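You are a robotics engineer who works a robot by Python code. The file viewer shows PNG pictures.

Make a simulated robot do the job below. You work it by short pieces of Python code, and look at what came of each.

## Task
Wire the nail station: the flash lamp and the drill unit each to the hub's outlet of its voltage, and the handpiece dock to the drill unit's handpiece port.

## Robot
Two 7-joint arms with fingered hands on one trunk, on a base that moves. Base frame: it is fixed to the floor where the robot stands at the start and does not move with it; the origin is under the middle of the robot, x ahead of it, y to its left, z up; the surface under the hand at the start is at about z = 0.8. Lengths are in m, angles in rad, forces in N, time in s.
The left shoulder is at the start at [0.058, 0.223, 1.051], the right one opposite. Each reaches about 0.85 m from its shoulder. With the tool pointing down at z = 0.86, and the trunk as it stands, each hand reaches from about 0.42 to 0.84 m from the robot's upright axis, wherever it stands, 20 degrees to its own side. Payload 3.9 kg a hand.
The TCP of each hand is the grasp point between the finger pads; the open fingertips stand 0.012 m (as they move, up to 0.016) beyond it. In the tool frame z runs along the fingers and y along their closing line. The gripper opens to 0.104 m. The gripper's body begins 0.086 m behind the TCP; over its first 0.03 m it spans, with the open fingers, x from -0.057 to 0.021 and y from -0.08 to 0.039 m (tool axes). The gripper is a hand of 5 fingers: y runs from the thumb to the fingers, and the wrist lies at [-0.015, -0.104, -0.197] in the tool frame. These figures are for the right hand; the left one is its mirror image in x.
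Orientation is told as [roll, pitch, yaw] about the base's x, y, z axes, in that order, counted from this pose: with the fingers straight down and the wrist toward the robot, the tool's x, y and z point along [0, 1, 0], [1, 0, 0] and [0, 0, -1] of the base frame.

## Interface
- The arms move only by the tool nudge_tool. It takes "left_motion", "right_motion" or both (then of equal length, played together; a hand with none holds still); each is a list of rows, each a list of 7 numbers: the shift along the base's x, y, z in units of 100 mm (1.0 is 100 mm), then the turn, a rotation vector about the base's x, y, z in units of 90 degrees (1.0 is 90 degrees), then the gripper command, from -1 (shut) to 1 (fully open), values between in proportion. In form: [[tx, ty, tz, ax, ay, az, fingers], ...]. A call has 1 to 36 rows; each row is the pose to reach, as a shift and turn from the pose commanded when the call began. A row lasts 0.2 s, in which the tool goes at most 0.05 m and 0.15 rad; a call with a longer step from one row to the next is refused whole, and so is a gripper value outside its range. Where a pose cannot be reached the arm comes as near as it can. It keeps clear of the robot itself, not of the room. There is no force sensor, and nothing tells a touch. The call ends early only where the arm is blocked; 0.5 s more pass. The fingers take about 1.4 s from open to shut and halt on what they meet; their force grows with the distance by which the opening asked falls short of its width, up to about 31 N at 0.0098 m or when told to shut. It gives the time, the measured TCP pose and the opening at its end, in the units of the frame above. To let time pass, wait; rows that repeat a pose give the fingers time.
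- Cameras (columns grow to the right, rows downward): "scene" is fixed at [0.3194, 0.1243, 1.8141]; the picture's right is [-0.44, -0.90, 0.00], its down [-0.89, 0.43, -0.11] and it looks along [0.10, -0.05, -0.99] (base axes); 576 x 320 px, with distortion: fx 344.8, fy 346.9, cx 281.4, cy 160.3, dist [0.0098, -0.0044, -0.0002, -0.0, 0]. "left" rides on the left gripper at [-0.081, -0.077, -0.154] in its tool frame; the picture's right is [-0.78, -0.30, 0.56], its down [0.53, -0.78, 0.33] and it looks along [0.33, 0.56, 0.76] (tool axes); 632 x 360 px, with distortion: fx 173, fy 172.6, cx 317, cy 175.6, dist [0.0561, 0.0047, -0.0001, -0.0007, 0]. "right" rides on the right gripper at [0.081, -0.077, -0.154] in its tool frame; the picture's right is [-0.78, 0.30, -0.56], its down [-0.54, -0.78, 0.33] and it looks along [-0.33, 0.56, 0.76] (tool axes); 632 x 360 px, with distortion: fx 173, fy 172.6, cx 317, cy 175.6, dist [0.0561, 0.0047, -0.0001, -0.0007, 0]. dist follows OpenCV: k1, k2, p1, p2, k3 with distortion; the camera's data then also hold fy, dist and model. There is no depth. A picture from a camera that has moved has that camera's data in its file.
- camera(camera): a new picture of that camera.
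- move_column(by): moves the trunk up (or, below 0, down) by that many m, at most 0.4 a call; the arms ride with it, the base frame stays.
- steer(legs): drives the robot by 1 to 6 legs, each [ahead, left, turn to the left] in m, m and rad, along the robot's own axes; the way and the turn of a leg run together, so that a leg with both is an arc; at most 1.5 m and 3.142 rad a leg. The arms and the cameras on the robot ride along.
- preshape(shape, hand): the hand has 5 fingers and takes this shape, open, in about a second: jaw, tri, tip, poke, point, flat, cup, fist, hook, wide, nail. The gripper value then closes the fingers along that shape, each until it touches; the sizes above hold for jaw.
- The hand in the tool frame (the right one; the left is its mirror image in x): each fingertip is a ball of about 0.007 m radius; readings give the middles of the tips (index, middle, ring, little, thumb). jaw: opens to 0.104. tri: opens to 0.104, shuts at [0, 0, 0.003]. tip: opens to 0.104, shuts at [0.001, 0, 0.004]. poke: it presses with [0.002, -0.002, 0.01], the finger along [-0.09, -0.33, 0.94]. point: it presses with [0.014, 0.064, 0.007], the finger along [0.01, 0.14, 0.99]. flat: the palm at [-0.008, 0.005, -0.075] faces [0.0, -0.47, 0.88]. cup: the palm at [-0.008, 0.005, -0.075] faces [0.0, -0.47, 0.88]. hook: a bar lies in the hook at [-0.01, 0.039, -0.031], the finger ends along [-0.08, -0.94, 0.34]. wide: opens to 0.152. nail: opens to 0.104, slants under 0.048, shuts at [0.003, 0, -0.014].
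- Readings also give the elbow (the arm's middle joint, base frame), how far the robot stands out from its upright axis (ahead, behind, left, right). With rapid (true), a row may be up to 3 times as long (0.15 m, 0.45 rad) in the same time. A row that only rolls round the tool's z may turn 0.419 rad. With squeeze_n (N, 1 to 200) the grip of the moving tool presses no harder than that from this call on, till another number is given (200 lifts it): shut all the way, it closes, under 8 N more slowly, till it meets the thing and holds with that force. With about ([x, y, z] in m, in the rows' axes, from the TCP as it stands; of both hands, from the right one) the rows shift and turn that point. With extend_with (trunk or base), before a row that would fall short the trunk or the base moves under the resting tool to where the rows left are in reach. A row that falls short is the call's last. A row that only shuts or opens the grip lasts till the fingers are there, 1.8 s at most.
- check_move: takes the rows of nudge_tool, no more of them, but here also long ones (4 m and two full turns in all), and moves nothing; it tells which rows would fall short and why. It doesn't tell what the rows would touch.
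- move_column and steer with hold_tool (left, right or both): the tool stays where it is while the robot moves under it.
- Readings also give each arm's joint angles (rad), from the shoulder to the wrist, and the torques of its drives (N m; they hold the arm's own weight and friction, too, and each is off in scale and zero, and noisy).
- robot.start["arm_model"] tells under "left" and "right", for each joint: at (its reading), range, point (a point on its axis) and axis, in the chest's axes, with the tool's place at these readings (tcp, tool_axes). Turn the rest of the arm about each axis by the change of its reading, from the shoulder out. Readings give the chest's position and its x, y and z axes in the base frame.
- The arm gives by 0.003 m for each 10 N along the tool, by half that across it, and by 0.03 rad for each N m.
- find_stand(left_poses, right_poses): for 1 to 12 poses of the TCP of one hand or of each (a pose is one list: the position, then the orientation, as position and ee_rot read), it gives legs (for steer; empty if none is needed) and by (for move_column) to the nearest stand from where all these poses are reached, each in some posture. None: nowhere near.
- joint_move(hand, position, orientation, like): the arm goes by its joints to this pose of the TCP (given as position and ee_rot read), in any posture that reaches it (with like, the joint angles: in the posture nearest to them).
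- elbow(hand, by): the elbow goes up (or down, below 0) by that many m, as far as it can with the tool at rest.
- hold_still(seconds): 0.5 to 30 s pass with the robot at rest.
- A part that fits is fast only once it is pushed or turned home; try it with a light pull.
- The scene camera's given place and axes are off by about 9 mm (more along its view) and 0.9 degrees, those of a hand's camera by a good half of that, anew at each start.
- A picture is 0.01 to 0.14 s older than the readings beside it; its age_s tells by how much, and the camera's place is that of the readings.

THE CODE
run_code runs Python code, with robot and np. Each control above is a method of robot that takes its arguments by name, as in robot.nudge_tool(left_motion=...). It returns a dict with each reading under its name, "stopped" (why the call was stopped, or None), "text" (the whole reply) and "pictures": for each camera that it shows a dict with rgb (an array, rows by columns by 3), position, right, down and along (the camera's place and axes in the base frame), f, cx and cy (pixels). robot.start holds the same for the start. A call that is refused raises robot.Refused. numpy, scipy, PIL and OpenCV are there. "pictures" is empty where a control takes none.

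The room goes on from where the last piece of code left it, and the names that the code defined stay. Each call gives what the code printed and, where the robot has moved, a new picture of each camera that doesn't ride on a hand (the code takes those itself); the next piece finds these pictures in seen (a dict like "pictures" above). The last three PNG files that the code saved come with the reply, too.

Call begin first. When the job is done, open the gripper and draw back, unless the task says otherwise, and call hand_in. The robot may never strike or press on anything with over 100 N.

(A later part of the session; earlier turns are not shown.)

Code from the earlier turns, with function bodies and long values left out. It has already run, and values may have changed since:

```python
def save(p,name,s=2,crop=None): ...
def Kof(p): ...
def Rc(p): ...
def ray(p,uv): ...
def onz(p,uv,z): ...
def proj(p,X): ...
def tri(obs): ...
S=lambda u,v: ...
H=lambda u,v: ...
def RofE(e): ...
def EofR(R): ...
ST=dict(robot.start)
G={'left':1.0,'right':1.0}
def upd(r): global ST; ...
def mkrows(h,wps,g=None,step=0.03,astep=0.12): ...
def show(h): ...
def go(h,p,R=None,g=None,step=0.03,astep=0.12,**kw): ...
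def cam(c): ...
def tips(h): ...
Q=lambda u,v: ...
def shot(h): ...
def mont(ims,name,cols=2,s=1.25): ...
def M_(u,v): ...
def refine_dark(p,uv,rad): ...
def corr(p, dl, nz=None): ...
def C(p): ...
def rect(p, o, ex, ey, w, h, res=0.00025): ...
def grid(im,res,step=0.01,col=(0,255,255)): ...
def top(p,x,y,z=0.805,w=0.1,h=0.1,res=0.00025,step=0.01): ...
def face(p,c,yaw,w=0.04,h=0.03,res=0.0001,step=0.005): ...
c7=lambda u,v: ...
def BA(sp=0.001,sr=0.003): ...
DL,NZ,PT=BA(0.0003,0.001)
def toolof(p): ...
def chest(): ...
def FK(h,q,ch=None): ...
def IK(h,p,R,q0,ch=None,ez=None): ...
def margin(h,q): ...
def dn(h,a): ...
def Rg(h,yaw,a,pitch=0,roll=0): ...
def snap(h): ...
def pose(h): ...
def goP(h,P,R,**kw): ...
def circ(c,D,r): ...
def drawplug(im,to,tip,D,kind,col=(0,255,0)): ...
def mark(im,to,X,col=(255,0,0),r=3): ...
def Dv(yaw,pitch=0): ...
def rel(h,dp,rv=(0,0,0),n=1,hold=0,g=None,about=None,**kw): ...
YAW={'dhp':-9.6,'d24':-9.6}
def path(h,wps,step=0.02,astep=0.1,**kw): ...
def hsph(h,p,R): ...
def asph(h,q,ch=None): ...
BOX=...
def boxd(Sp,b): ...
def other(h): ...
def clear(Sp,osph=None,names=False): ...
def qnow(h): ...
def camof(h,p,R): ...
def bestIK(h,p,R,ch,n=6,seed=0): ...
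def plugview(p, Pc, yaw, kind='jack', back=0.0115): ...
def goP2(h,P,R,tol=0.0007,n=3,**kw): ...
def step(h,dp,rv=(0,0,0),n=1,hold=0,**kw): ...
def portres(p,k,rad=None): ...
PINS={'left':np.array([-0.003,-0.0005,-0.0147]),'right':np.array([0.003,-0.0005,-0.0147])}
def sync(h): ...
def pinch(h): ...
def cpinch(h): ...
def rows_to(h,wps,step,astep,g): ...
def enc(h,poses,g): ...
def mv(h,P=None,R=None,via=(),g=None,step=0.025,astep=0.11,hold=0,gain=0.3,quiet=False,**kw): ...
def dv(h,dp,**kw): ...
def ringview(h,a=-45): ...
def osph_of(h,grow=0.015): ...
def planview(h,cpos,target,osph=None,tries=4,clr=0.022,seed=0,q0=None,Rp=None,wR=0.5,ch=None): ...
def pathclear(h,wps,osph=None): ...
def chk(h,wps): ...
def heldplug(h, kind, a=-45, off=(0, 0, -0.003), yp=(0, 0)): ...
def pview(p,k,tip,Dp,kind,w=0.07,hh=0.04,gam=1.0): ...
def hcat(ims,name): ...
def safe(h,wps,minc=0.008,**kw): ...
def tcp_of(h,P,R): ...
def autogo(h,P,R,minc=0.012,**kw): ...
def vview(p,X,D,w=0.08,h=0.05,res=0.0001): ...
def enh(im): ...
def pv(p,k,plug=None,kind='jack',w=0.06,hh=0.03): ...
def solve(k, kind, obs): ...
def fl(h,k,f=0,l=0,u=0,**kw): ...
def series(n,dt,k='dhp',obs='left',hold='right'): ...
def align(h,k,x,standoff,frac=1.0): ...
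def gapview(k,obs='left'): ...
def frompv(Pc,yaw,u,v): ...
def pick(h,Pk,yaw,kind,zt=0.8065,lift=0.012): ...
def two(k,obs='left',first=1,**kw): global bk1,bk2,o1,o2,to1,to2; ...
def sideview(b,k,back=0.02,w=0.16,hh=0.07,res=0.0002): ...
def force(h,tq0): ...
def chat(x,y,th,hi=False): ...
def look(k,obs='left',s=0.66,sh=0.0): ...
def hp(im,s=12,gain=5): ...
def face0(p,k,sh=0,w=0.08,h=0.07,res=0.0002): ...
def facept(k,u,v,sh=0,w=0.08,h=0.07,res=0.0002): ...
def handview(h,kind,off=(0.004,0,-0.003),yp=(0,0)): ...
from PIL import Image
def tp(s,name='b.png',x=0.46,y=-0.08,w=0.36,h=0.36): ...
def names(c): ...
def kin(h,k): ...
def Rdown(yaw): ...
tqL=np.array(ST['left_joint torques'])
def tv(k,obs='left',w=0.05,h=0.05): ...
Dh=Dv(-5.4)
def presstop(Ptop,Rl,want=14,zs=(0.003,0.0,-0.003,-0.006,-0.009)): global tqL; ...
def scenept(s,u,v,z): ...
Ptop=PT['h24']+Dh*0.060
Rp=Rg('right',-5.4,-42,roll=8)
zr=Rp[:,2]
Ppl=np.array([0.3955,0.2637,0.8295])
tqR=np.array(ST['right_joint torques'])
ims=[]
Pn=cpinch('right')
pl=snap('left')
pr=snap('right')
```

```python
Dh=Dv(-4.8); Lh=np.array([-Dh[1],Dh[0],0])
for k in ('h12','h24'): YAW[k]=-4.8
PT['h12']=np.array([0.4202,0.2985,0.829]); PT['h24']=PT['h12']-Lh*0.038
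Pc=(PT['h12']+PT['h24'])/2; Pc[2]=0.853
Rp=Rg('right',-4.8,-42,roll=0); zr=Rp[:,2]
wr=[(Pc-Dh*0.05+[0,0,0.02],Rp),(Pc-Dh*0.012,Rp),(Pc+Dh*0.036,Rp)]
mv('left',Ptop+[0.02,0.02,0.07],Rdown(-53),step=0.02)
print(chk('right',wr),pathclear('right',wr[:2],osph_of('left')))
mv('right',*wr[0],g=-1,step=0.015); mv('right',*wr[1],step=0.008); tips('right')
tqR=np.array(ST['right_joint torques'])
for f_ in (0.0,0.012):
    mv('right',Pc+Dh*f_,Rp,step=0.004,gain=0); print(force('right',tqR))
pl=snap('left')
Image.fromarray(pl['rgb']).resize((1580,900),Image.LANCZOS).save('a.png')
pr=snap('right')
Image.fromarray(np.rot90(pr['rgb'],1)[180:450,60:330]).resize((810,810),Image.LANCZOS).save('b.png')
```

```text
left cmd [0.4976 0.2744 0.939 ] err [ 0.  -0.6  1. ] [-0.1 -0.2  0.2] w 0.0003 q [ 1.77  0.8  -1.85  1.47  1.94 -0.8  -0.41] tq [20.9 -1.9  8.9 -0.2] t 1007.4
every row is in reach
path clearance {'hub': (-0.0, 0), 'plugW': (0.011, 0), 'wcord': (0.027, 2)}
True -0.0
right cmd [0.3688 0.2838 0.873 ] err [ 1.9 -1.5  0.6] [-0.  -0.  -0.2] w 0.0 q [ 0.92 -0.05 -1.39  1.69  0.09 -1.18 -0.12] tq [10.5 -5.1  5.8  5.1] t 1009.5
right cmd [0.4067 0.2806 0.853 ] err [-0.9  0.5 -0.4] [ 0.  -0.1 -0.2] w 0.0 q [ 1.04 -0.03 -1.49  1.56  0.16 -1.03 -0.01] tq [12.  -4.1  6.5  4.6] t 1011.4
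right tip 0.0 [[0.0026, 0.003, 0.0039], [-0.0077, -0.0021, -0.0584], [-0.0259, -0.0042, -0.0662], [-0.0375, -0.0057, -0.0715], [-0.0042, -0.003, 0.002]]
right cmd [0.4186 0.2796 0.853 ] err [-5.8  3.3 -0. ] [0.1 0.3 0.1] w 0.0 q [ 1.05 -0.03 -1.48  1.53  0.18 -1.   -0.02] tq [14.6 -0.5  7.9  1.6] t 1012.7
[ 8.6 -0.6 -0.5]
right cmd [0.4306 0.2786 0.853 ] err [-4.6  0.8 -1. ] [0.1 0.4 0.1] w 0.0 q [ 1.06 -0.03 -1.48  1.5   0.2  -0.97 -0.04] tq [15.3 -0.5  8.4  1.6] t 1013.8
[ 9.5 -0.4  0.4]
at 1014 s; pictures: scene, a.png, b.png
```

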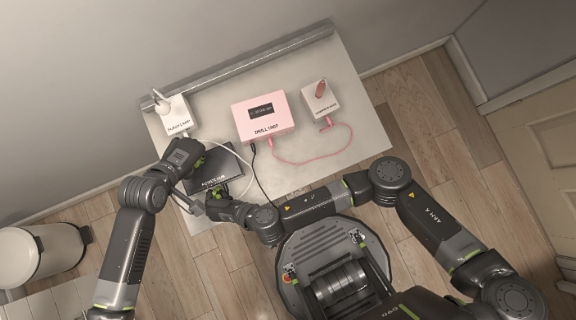

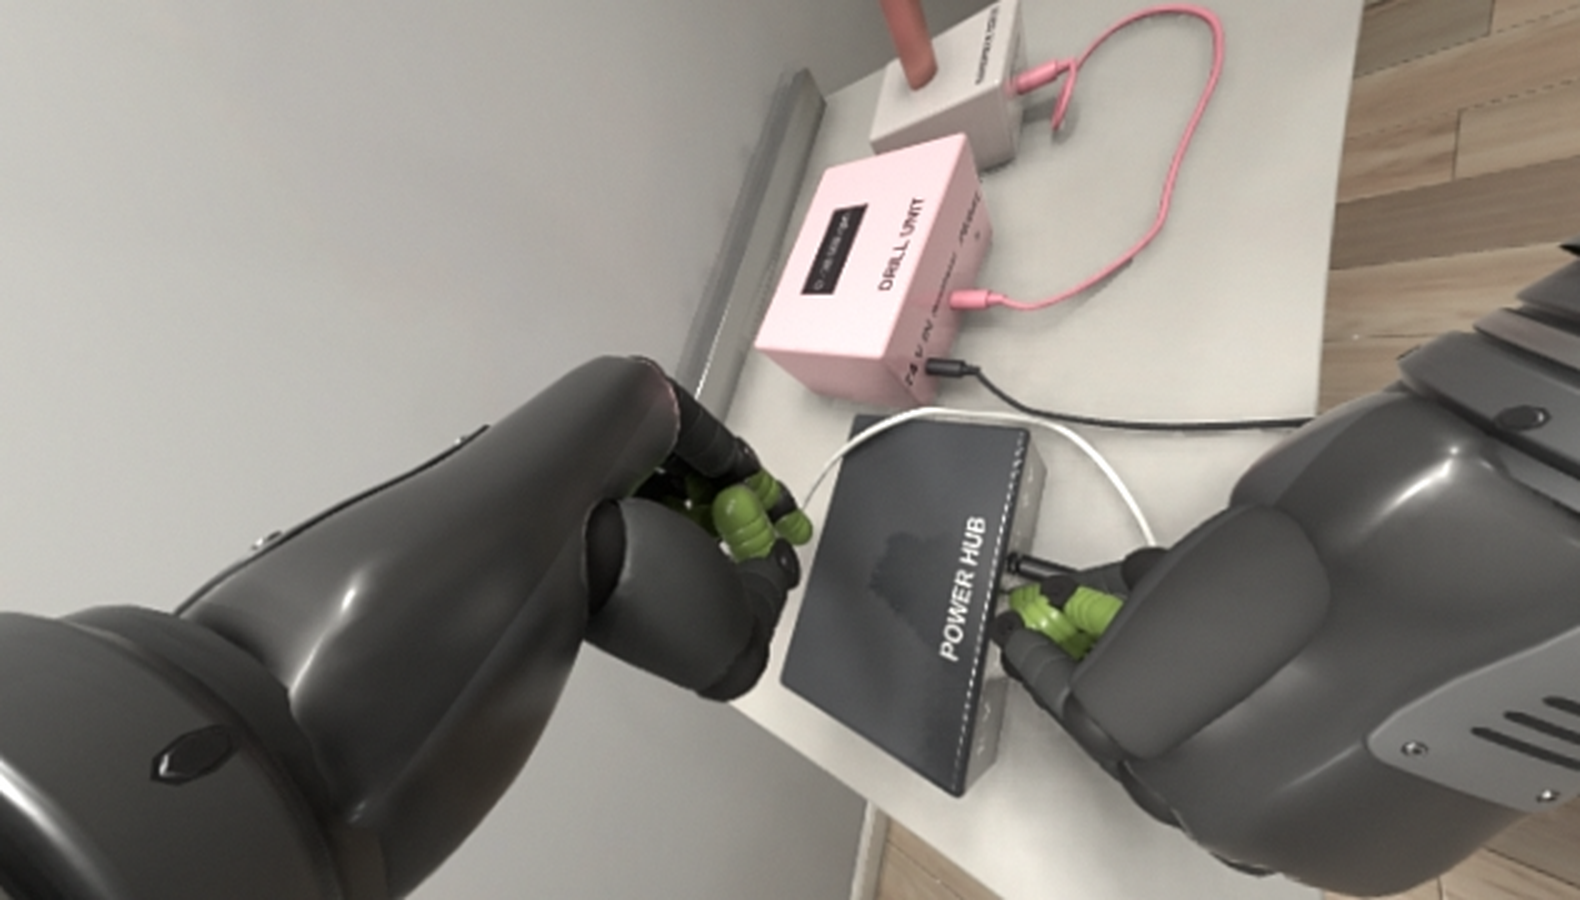

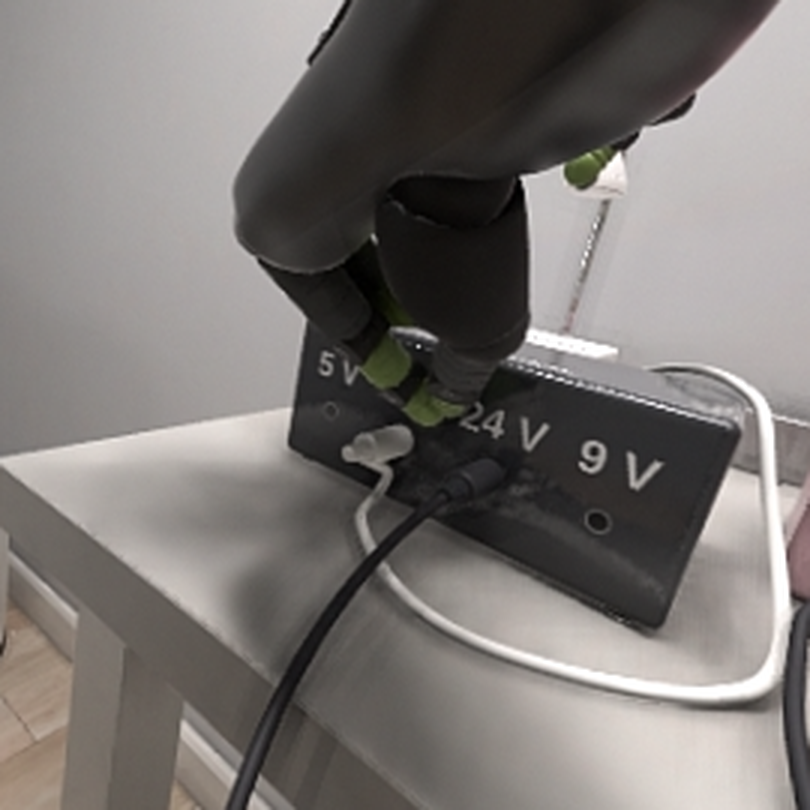

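```python
for f_ in (0.024,0.036):
    mv('right',Pc+Dh*f_,Rp,step=0.004,gain=0); print(force('right',tqR))
mv('right',Pc+Dh*0.015+[0,0,0.003],Rp,step=0.008)
mv('right',Pc-Dh*0.04+[0,-0.03,0.06],Rp,step=0.02)
mv('right',np.array([0.36,0.08,0.98]),Rp,step=0.03)
s=cam('scene')
pl=snap('left')
Image.fromarray(pl['rgb']).resize((1580,900),Image.LANCZOS).save('a.png')
Image.fromarray(top(pl,0.445,0.275,z=0.830,w=0.12,h=0.08,res=0.0001,step=0.01)).save('b.png')
```

```text
right cmd [0.4425 0.2776 0.853 ] err [-4.2  1.1 -0.4] [0.  0.4 0.1] w 0.0 q [ 1.08 -0.03 -1.47  1.47  0.23 -0.94 -0.06] tq [15.8 -1.2  8.6  2. ] t 1014.9
[9.2 0.2 1.4]
right cmd [0.4545 0.2766 0.853 ] err [-4.4  1.8 -1.6] [0.1 0.4 0.1] w 0.0 q [ 1.1  -0.03 -1.48  1.42  0.25 -0.9  -0.06] tq [16.1 -0.4  8.3  1.6] t 1016.0
[ 9.3 -1.   1.5]
right cmd [0.4336 0.2783 0.856 ] err [ 1.4 -0.7  0.7] [ 0.1  0.2 -0.1] w 0.0 q [ 1.1  -0.02 -1.5   1.5   0.22 -0.96 -0.02] tq [12.4 -3.5  6.6  3.7] t 1017.0
right cmd [0.3788 0.2529 0.913 ] err [-1.2 -1.  -1.1] [ 0.   0.  -0.1] w 0.0 q [ 1.13  0.05 -1.46  1.82  0.25 -1.21  0.01] tq [12.2 -3.9  7.   3.4] t 1018.3
right cmd [0.36 0.08 0.98] err [0.1 0.8 0.3] [0.1 0.2 0.1] w 0.0 q [ 1.22  0.58 -1.32  2.33  0.51 -1.24 -0.05] tq [10.6  0.2  6.4  2.2] t 1020.2
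at 1020 s; pictures: scene, a.png, b.png
```

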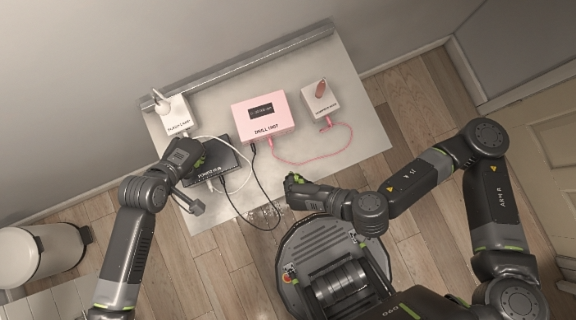

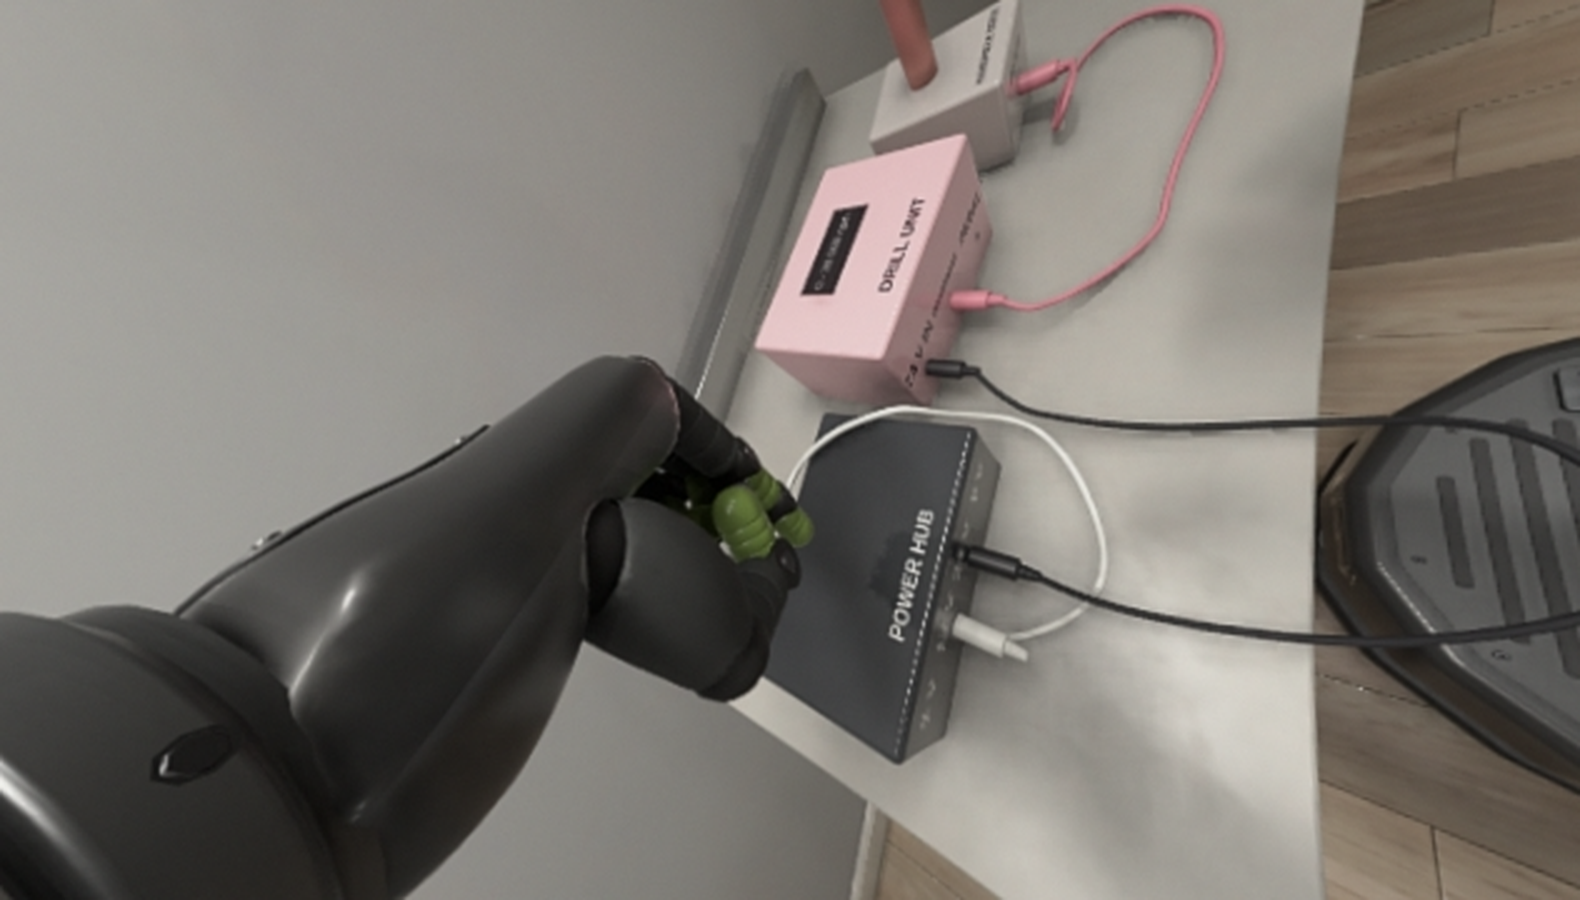

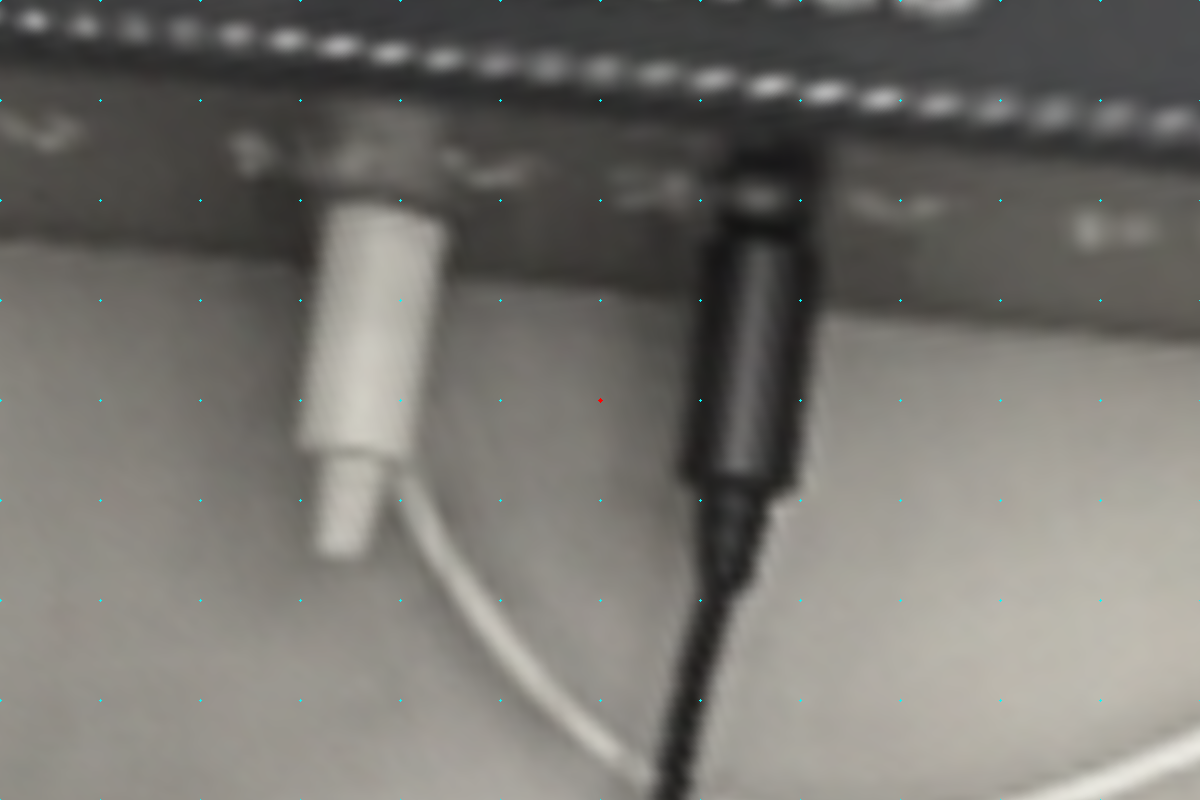

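```python
BOX['hub']=([0.512,0.2725,0.835],[0.05,0.081,0.036],-5.2)
BOX['wcord2']=([0.55,0.24,0.865],[0.06,0.012,0.022],45)
Rv=Rg('left',-10,90)
wl=[(np.array([0.43,0.33,1.0]),Rdown(-53)),(np.array([0.43,0.35,1.0]),Rv),(np.array([0.50,0.335,0.895]),Rv)]
print(chk('left',wl),pathclear('left',wl,osph_of('right')))
```

```text
every row is in reach
path clearance {'hub': (0.024, 0)}
True 0.024
at 1020 s; pictures: scene
```

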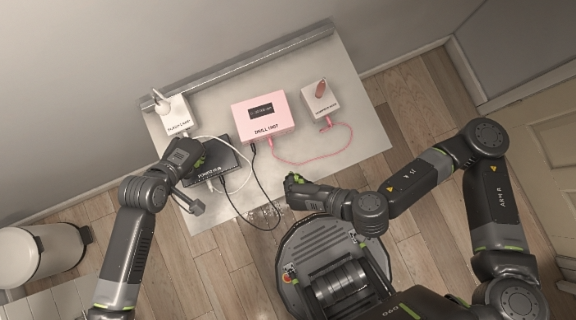

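```python
for w_ in wl: mv('left',*w_,step=0.025)
pl=snap('left'); print(pl['position'])
Image.fromarray(pl['rgb']).resize((1580,900),Image.LANCZOS).save('a.png')
Image.fromarray(top(pl,0.605,0.29,z=0.829,w=0.1,h=0.08,res=0.0001,step=0.01)).save('b.png')
```

```text
left cmd [0.43 0.33 1.  ] err [ 0.7 -0.8 -0.9] [-0.  -0.  -0.3] w 0.0003 q [ 1.89  1.06 -1.82  1.7   1.94 -0.94 -0.4 ] tq [16.  -2.4  8.8 -0.2] t 1021.8
left cmd [0.43 0.35 1.  ] err [ 1.3 -0.1  1.4] [-0.2  0.3 -0. ] w 0.0003 q [ 2.    0.64 -1.98  1.7   1.41 -1.83  2.34] tq [19.6 -1.8  6.5 -0.8] t 1026.8
left cmd [0.5   0.335 0.895] err [-1.5 -2.  -0.7] [-0.   0.  -0.1] w 0.0003 q [ 1.74  0.46 -2.02  1.35  1.28 -1.64  2.29] tq [23.1 -0.6  5.8 -0.5] t 1028.7
[0.5646 0.2518 1.0487]
at 1029 s; pictures: scene, a.png, b.png
```

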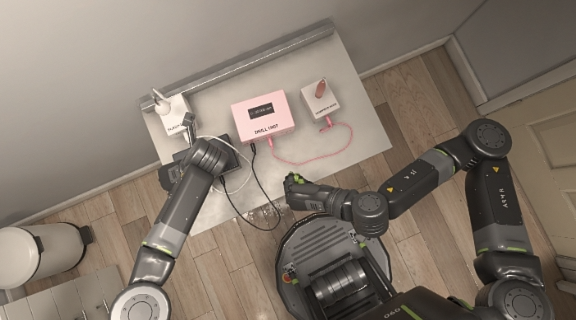

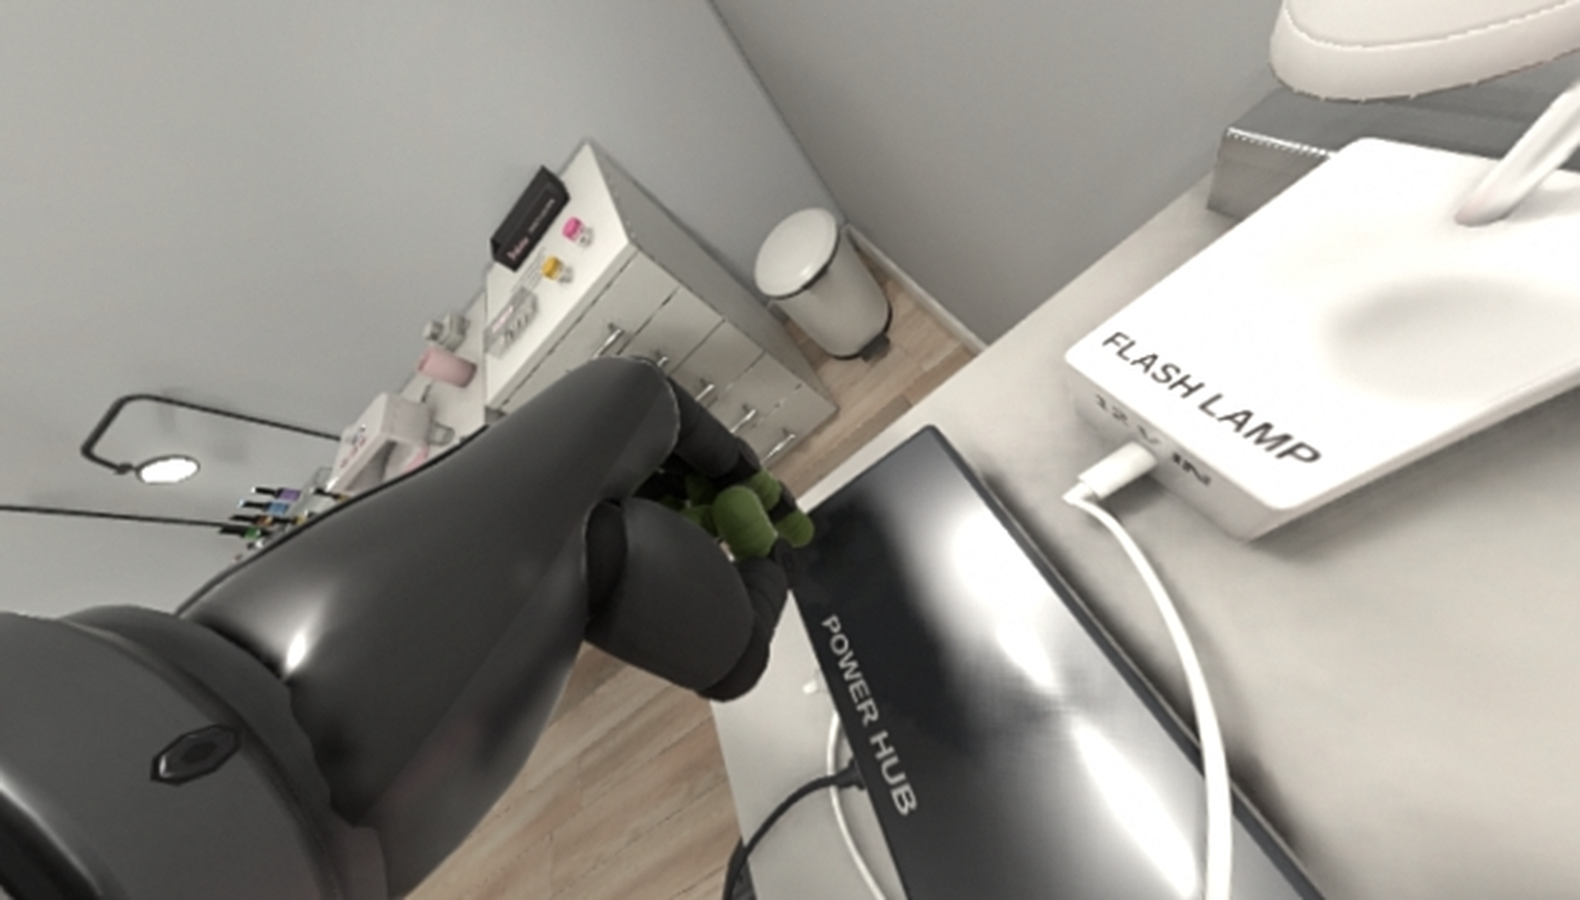

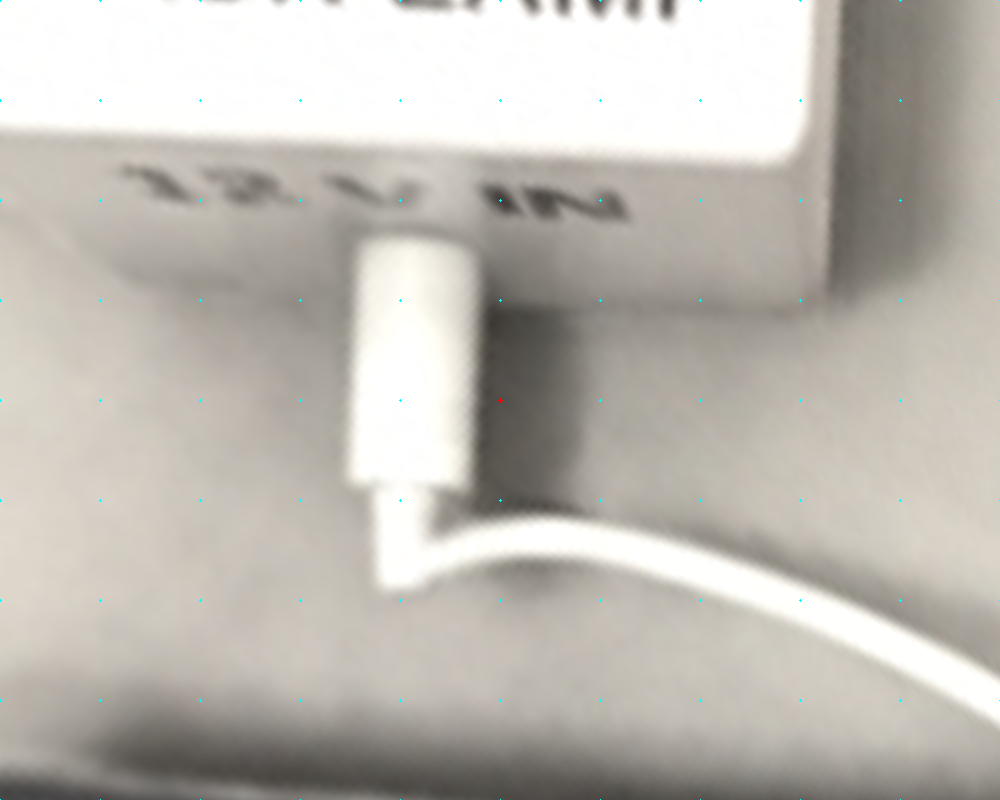

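```python
w=[(np.array([0.33,-0.33,1.04]),Rdown(10))]
print(chk('right',w),pathclear('right',w,osph_of('left'))); mv('right',*w[0],step=0.035)
Rv2=Rg('left',-25,90)
wl=[(np.array([0.45,0.32,0.96]),Rv),(np.array([0.40,0.20,0.93]),Rv),(np.array([0.405,0.18,0.88]),Rv),(np.array([0.405,0.03,0.88]),Rv2)]
print(chk('left',wl),pathclear('left',wl,osph_of('right')))
```

```text
every row is in reach
path clearance {}
True 0.03
right cmd [ 0.33 -0.33  1.04] err [ 1.   1.8 -0.6] [ 0.1 -0.1 -0.2] w 0.0 q [ 1.1   1.67 -0.85  2.09  1.53 -1.1   0.32] tq [ 4.5  5.8  7.2 -0.1] t 1032.7
every row is in reach
path clearance {'wcord': (0.01, 0)}
True 0.01
at 1033 s; pictures: scene
```

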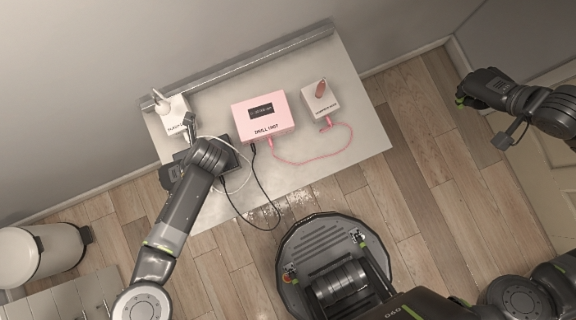

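```python
for w_ in wl[:3]: mv('left',*w_,step=0.025)
pl=snap('left'); print(pl['position'])
Image.fromarray(top(pl,0.485,0.115,z=0.829,w=0.12,h=0.08,res=0.0001,step=0.01)).save('a.png')
mv('left',*wl[3],step=0.025)
pl=snap('left'); print(pl['position'])
Image.fromarray(top(pl,0.465,-0.087,z=0.829,w=0.1,h=0.08,res=0.0001,step=0.01)).save('b.png')
Image.fromarray(pl['rgb']).resize((1580,900),Image.LANCZOS).save('c.png')
```

```text
left cmd [0.45 0.32 0.96] err [-1.5  0.2  0.2] [ 0.1 -0.  -0.1] w 0.0003 q [ 1.87  0.55 -1.95  1.62  1.35 -1.8   2.39] tq [20.2 -0.8  6.3 -0.6] t 1034.6
left cmd [0.4  0.2  0.93] err [ 0.9 -0.   0.5] [ 0.  -0.  -0.1] w 0.0003 q [ 1.76  0.3  -1.87  1.66  1.42 -1.9   2.7 ] tq [20.1 -0.4  6.9 -0.1] t 1036.2
left cmd [0.405 0.18  0.88 ] err [0.1 0.3 0.3] [-0.1 -0.2  0. ] w 0.0003 q [ 1.74  0.19 -2.01  1.56  1.44 -1.75  2.74] tq [20.4 -0.6  6.3  0.1] t 1037.5
[0.4709 0.0994 1.035 ]
left cmd [0.405 0.03  0.88 ] err [ 0.3 -0.4 -0.6] [0.2 0.2 0.1] w 0.0003 q [ 1.58 -0.15 -1.8   1.25  1.24 -1.88  2.52] tq [21.1 -0.4  6.   0.7] t 1039.4
[ 0.449  -0.0663  1.0333]
at 1039 s; pictures: scene, a.png, b.png, c.png
```

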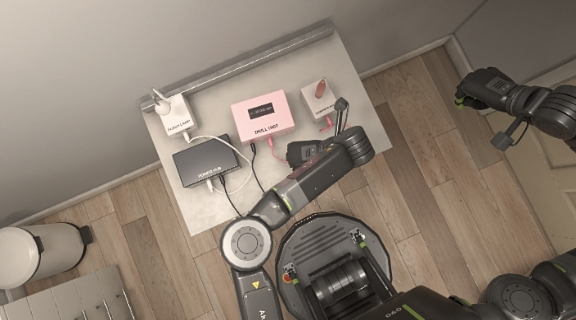

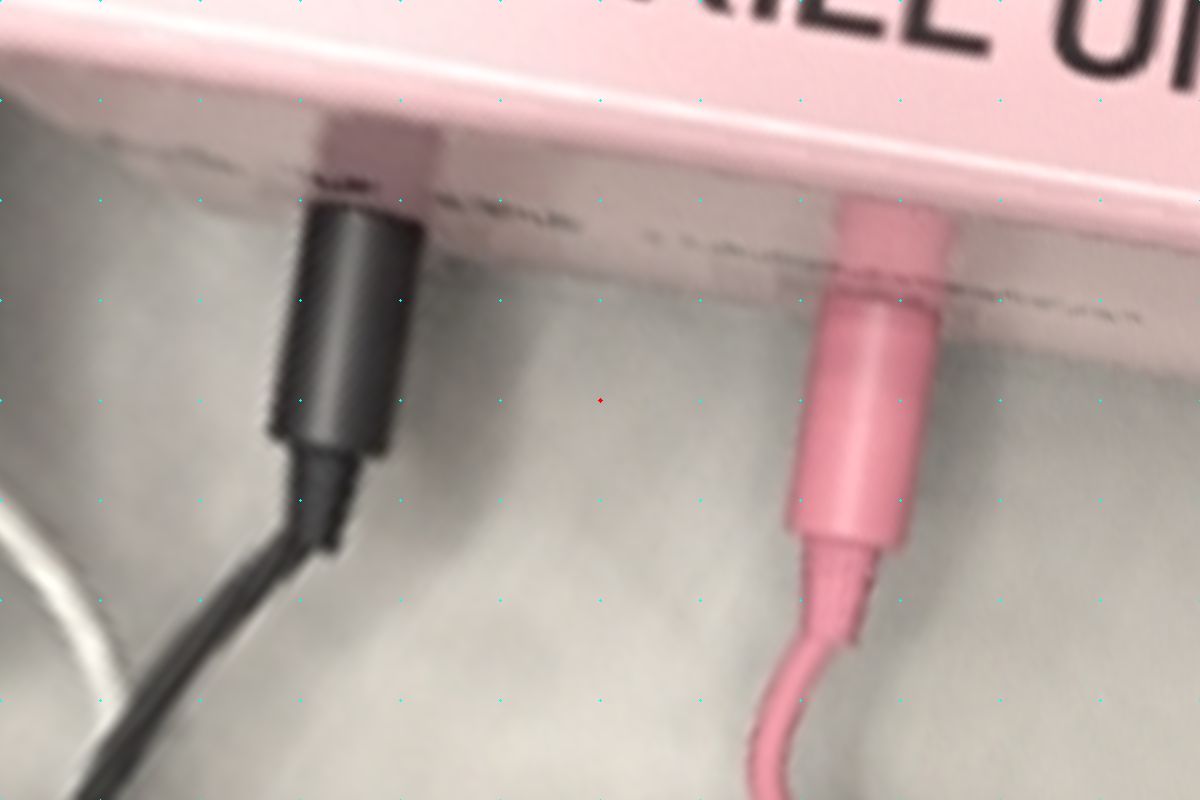

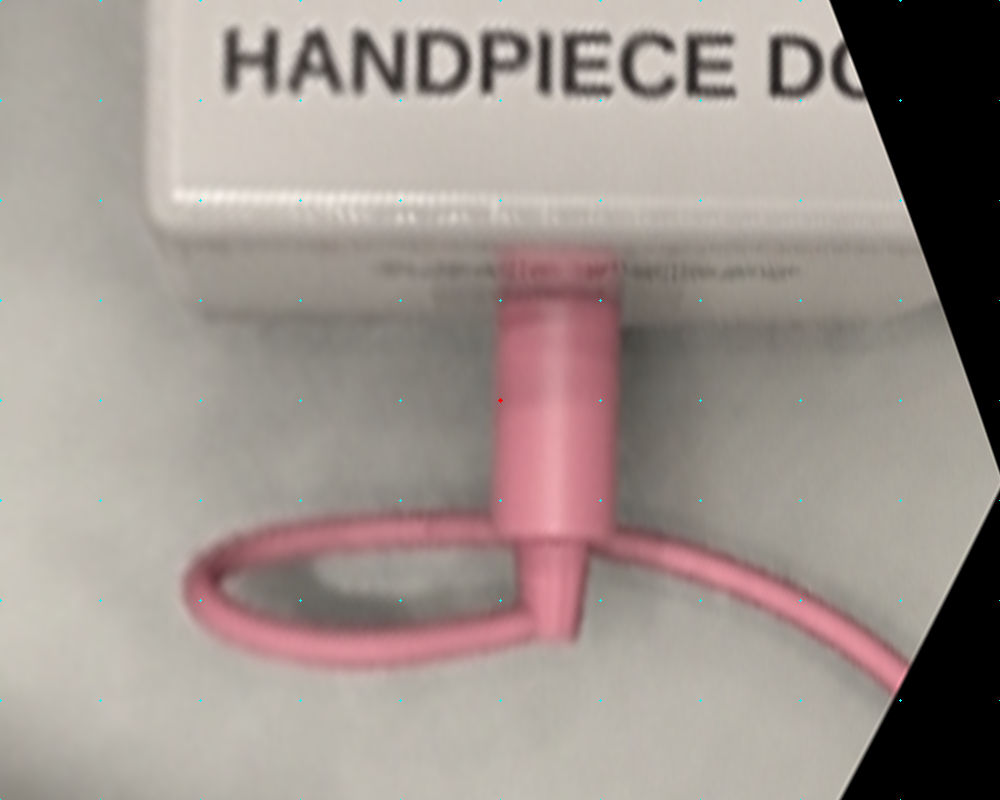

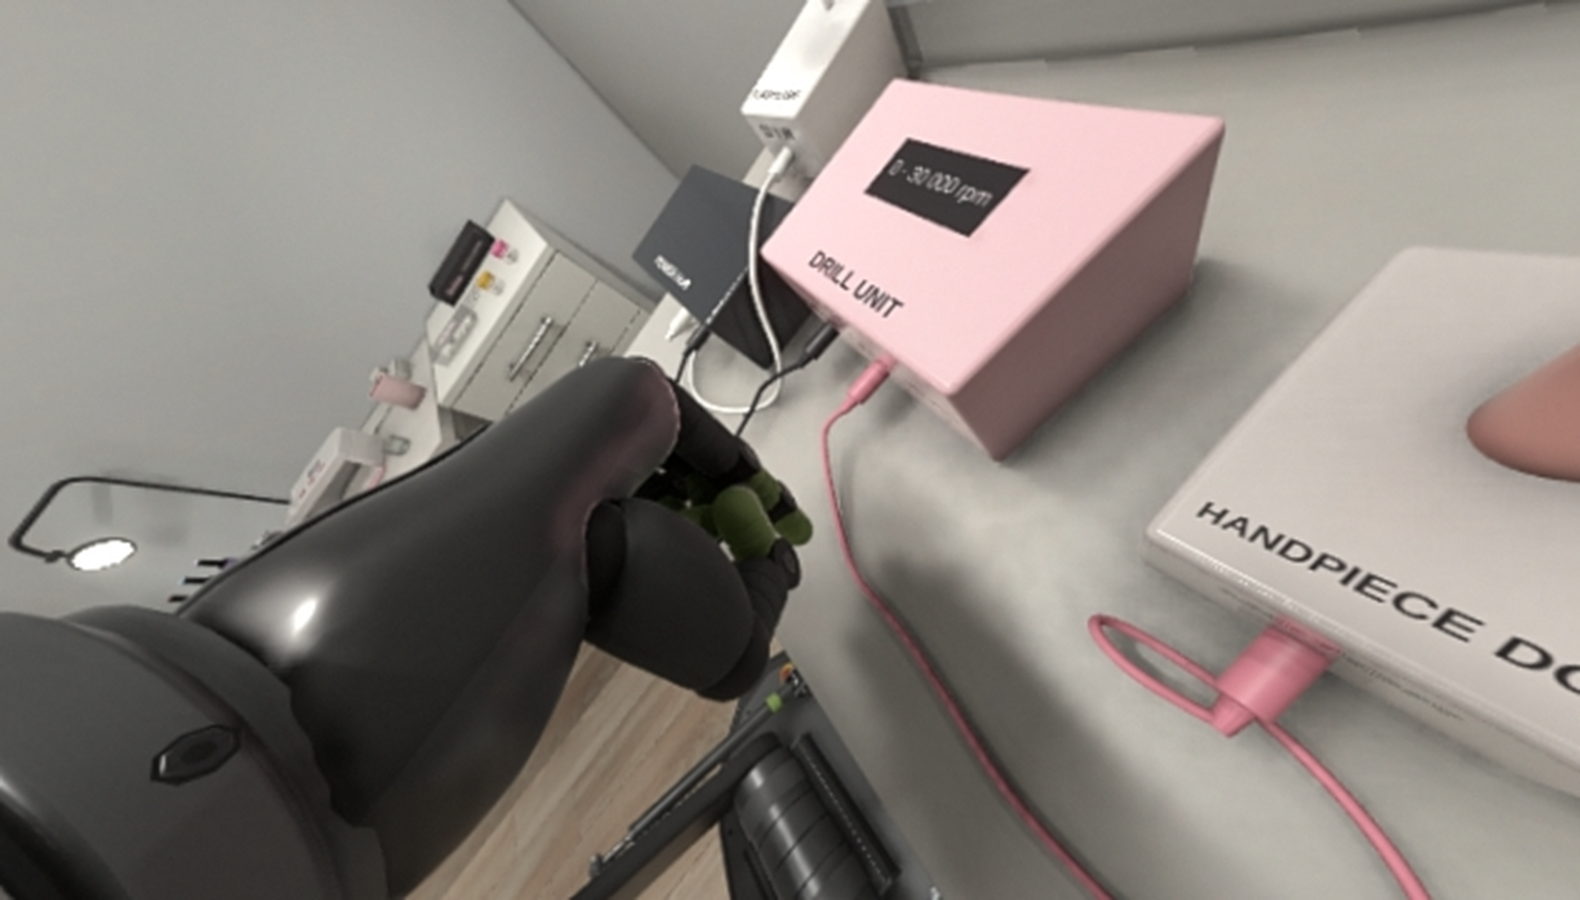

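```python
wl=[(np.array([0.39,0.10,1.0]),Rv2),(np.array([0.38,0.36,1.05]),Rdown(-10))]
print(chk('left',wl),pathclear('left',wl,osph_of('right')))
for w_ in wl: mv('left',*w_,step=0.035)
r=robot.steer(legs=[[-0.16,-0.04,0]]); upd(r); sync('left'); sync('right'); print(r['stopped'],ST['robot x, y, heading'])
for h in ('left','right'):
    r=robot.preshape(shape='jaw',hand=h); upd(r); G[h]=1; PINS[h]=np.zeros(3); sync(h)
r=robot.hold_still(seconds=3); upd(r); show('left'); show('right')
s=cam('scene')
s0=dict(s); s0['rgb']=robot.start['pictures']['scene']['rgb']
i0=top(s0,0.5,0.08,z=0.87,w=0.72,h=0.54,res=0.0008,step=0.05); i1=top(s,0.5,0.08,z=0.87,w=0.72,h=0.54,res=0.0008,step=0.05)
Image.fromarray(np.hstack([i0,i1])).save('a.png')
Image.fromarray(s['rgb']).resize((1728,960),Image.LANCZOS).save('b.png')
```

```text
every row is in reach
path clearance {}
True 0.03
left cmd [0.39 0.1  1.  ] err [3.6 1.2 2.6] [ 0.1 -0.  -0. ] w 0.0003 q [ 1.92  0.08 -1.81  1.57  1.52 -1.9   2.53] tq [19.5  0.2  6.6 -1.1] t 1040.9
left cmd [0.38 0.36 1.05] err [-3.3  1.2  1.8] [0.2 0.1 0. ] w 0.0003 q [ 2.12  1.24 -1.86  2.09  1.4  -1.16  0.73] tq [12.1 -4.   7.8 -1. ] t 1044.3
None [-0.2282, 0.0353, 0.011]
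left p [0.22   0.321  1.0596] e [ 0.002  0.001 -0.175] w 0.1032 q [2.121, 1.237, -1.864, 2.094, 1.393, -1.154, 0.73] elb [-0.0959, 0.5647, 1.2277] t 1051.7
right p [ 0.1679 -0.3677  1.0442] e [ 0.001 -0.002  0.174] w 0.0989 q [1.093, 1.67, -0.846, 2.087, 1.529, -1.107, 0.314] elb [-0.2069, -0.5145, 1.1904] t 1051.7
at 1052 s; pictures: scene, a.png, b.png
```

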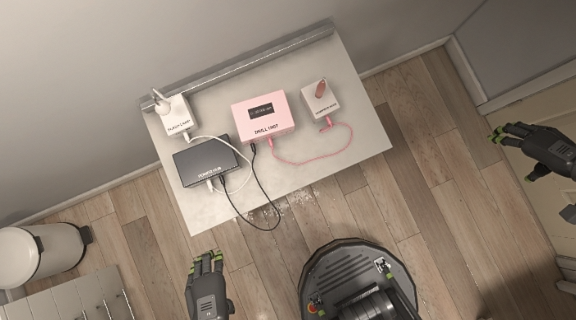

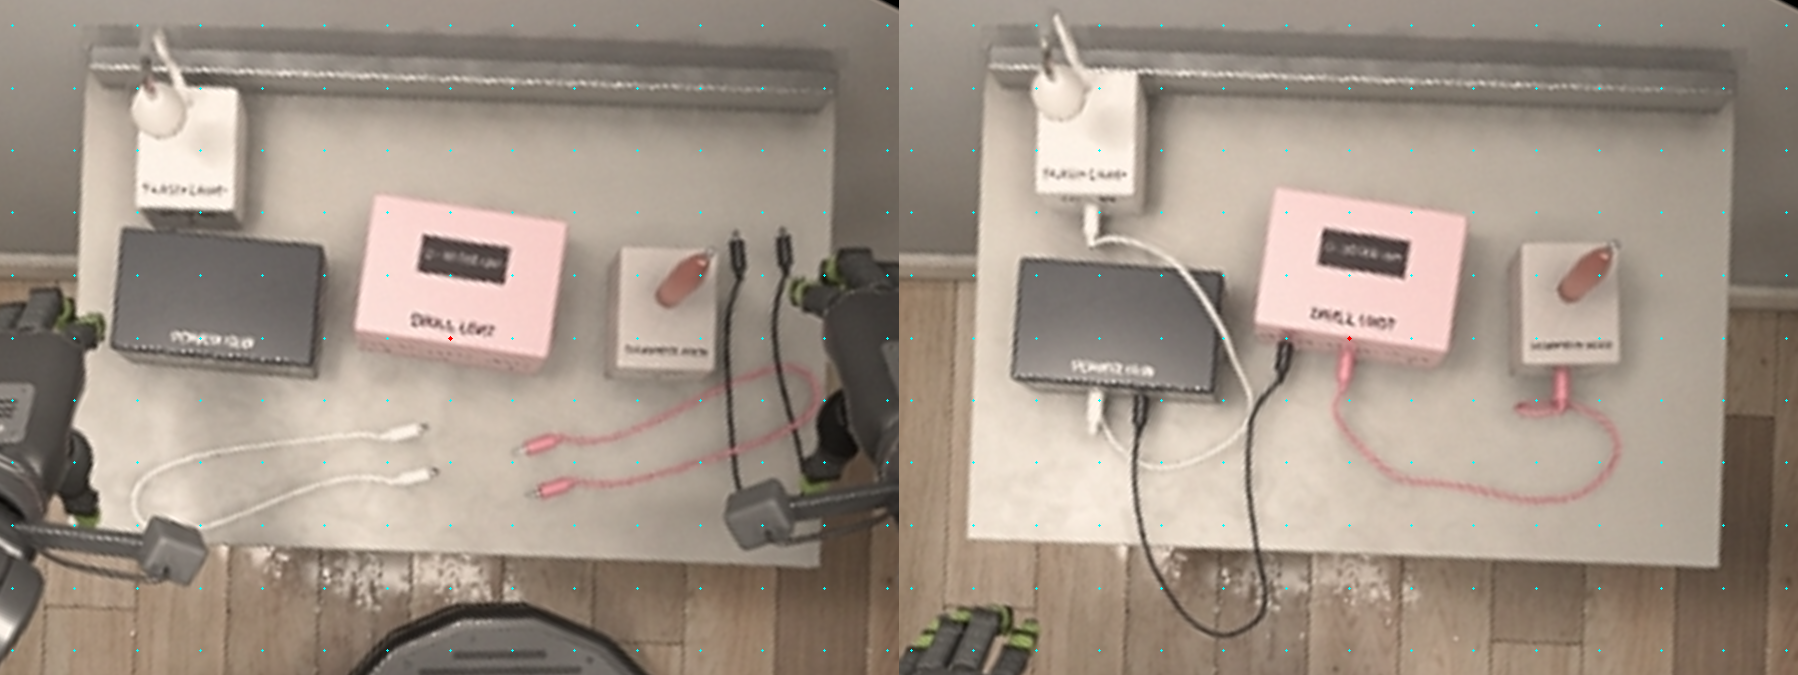

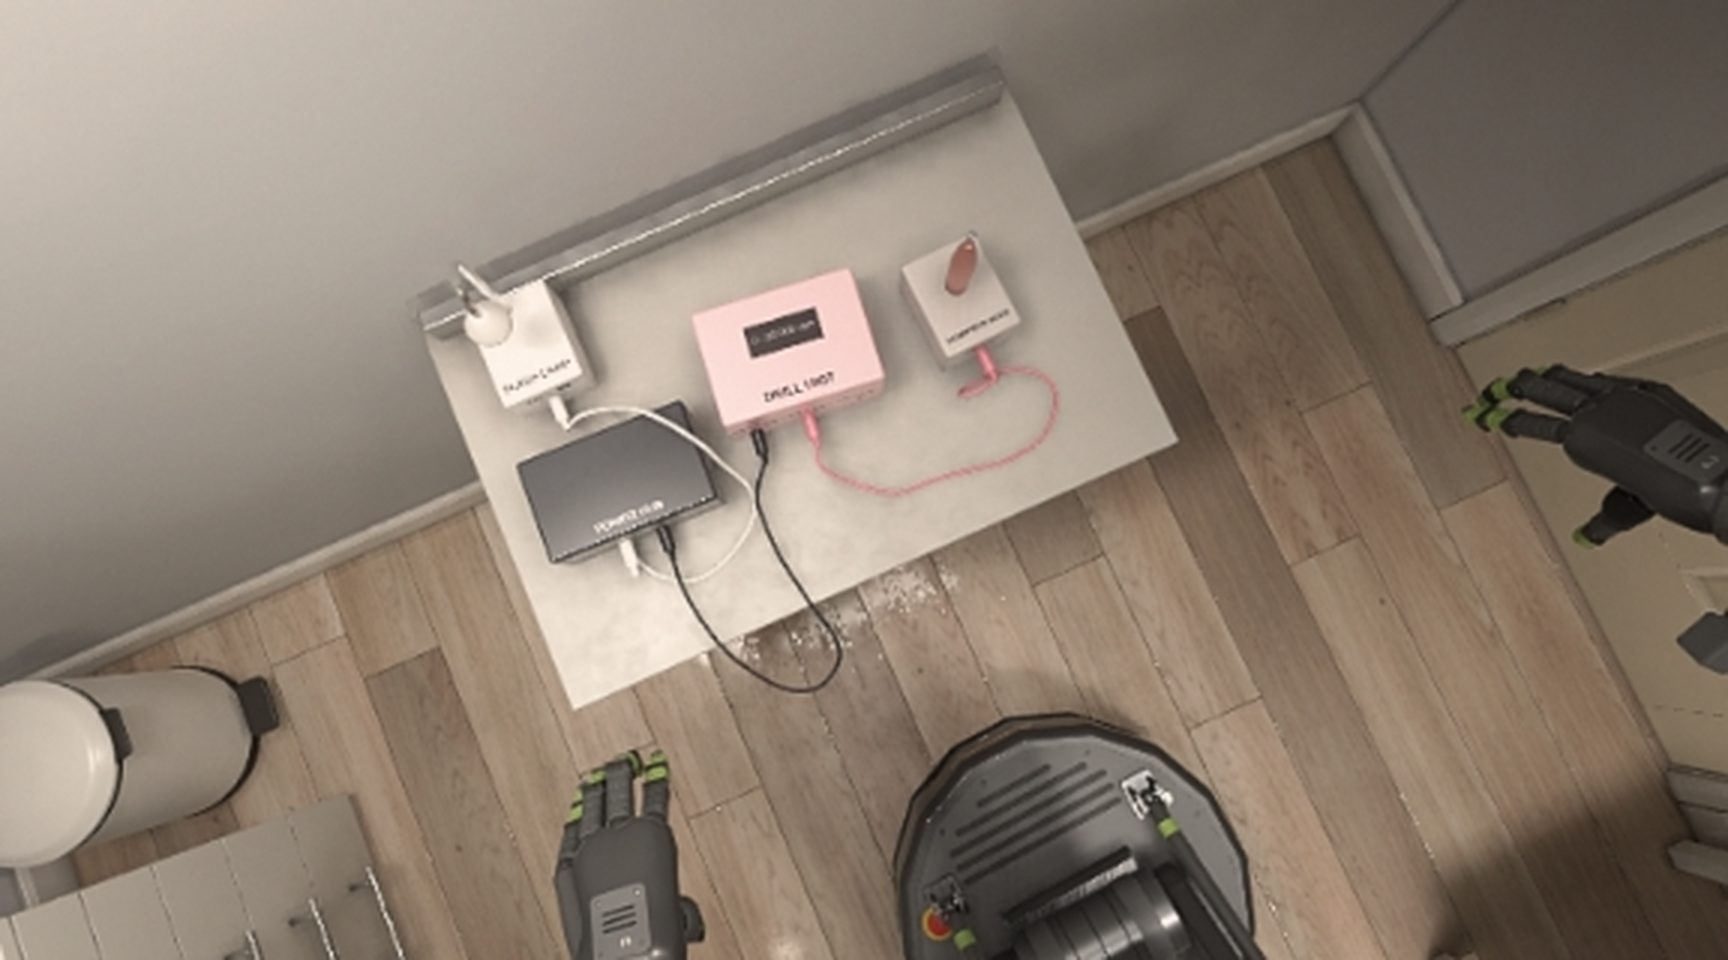

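Request:
hand_in()

```text
Handed in.
```

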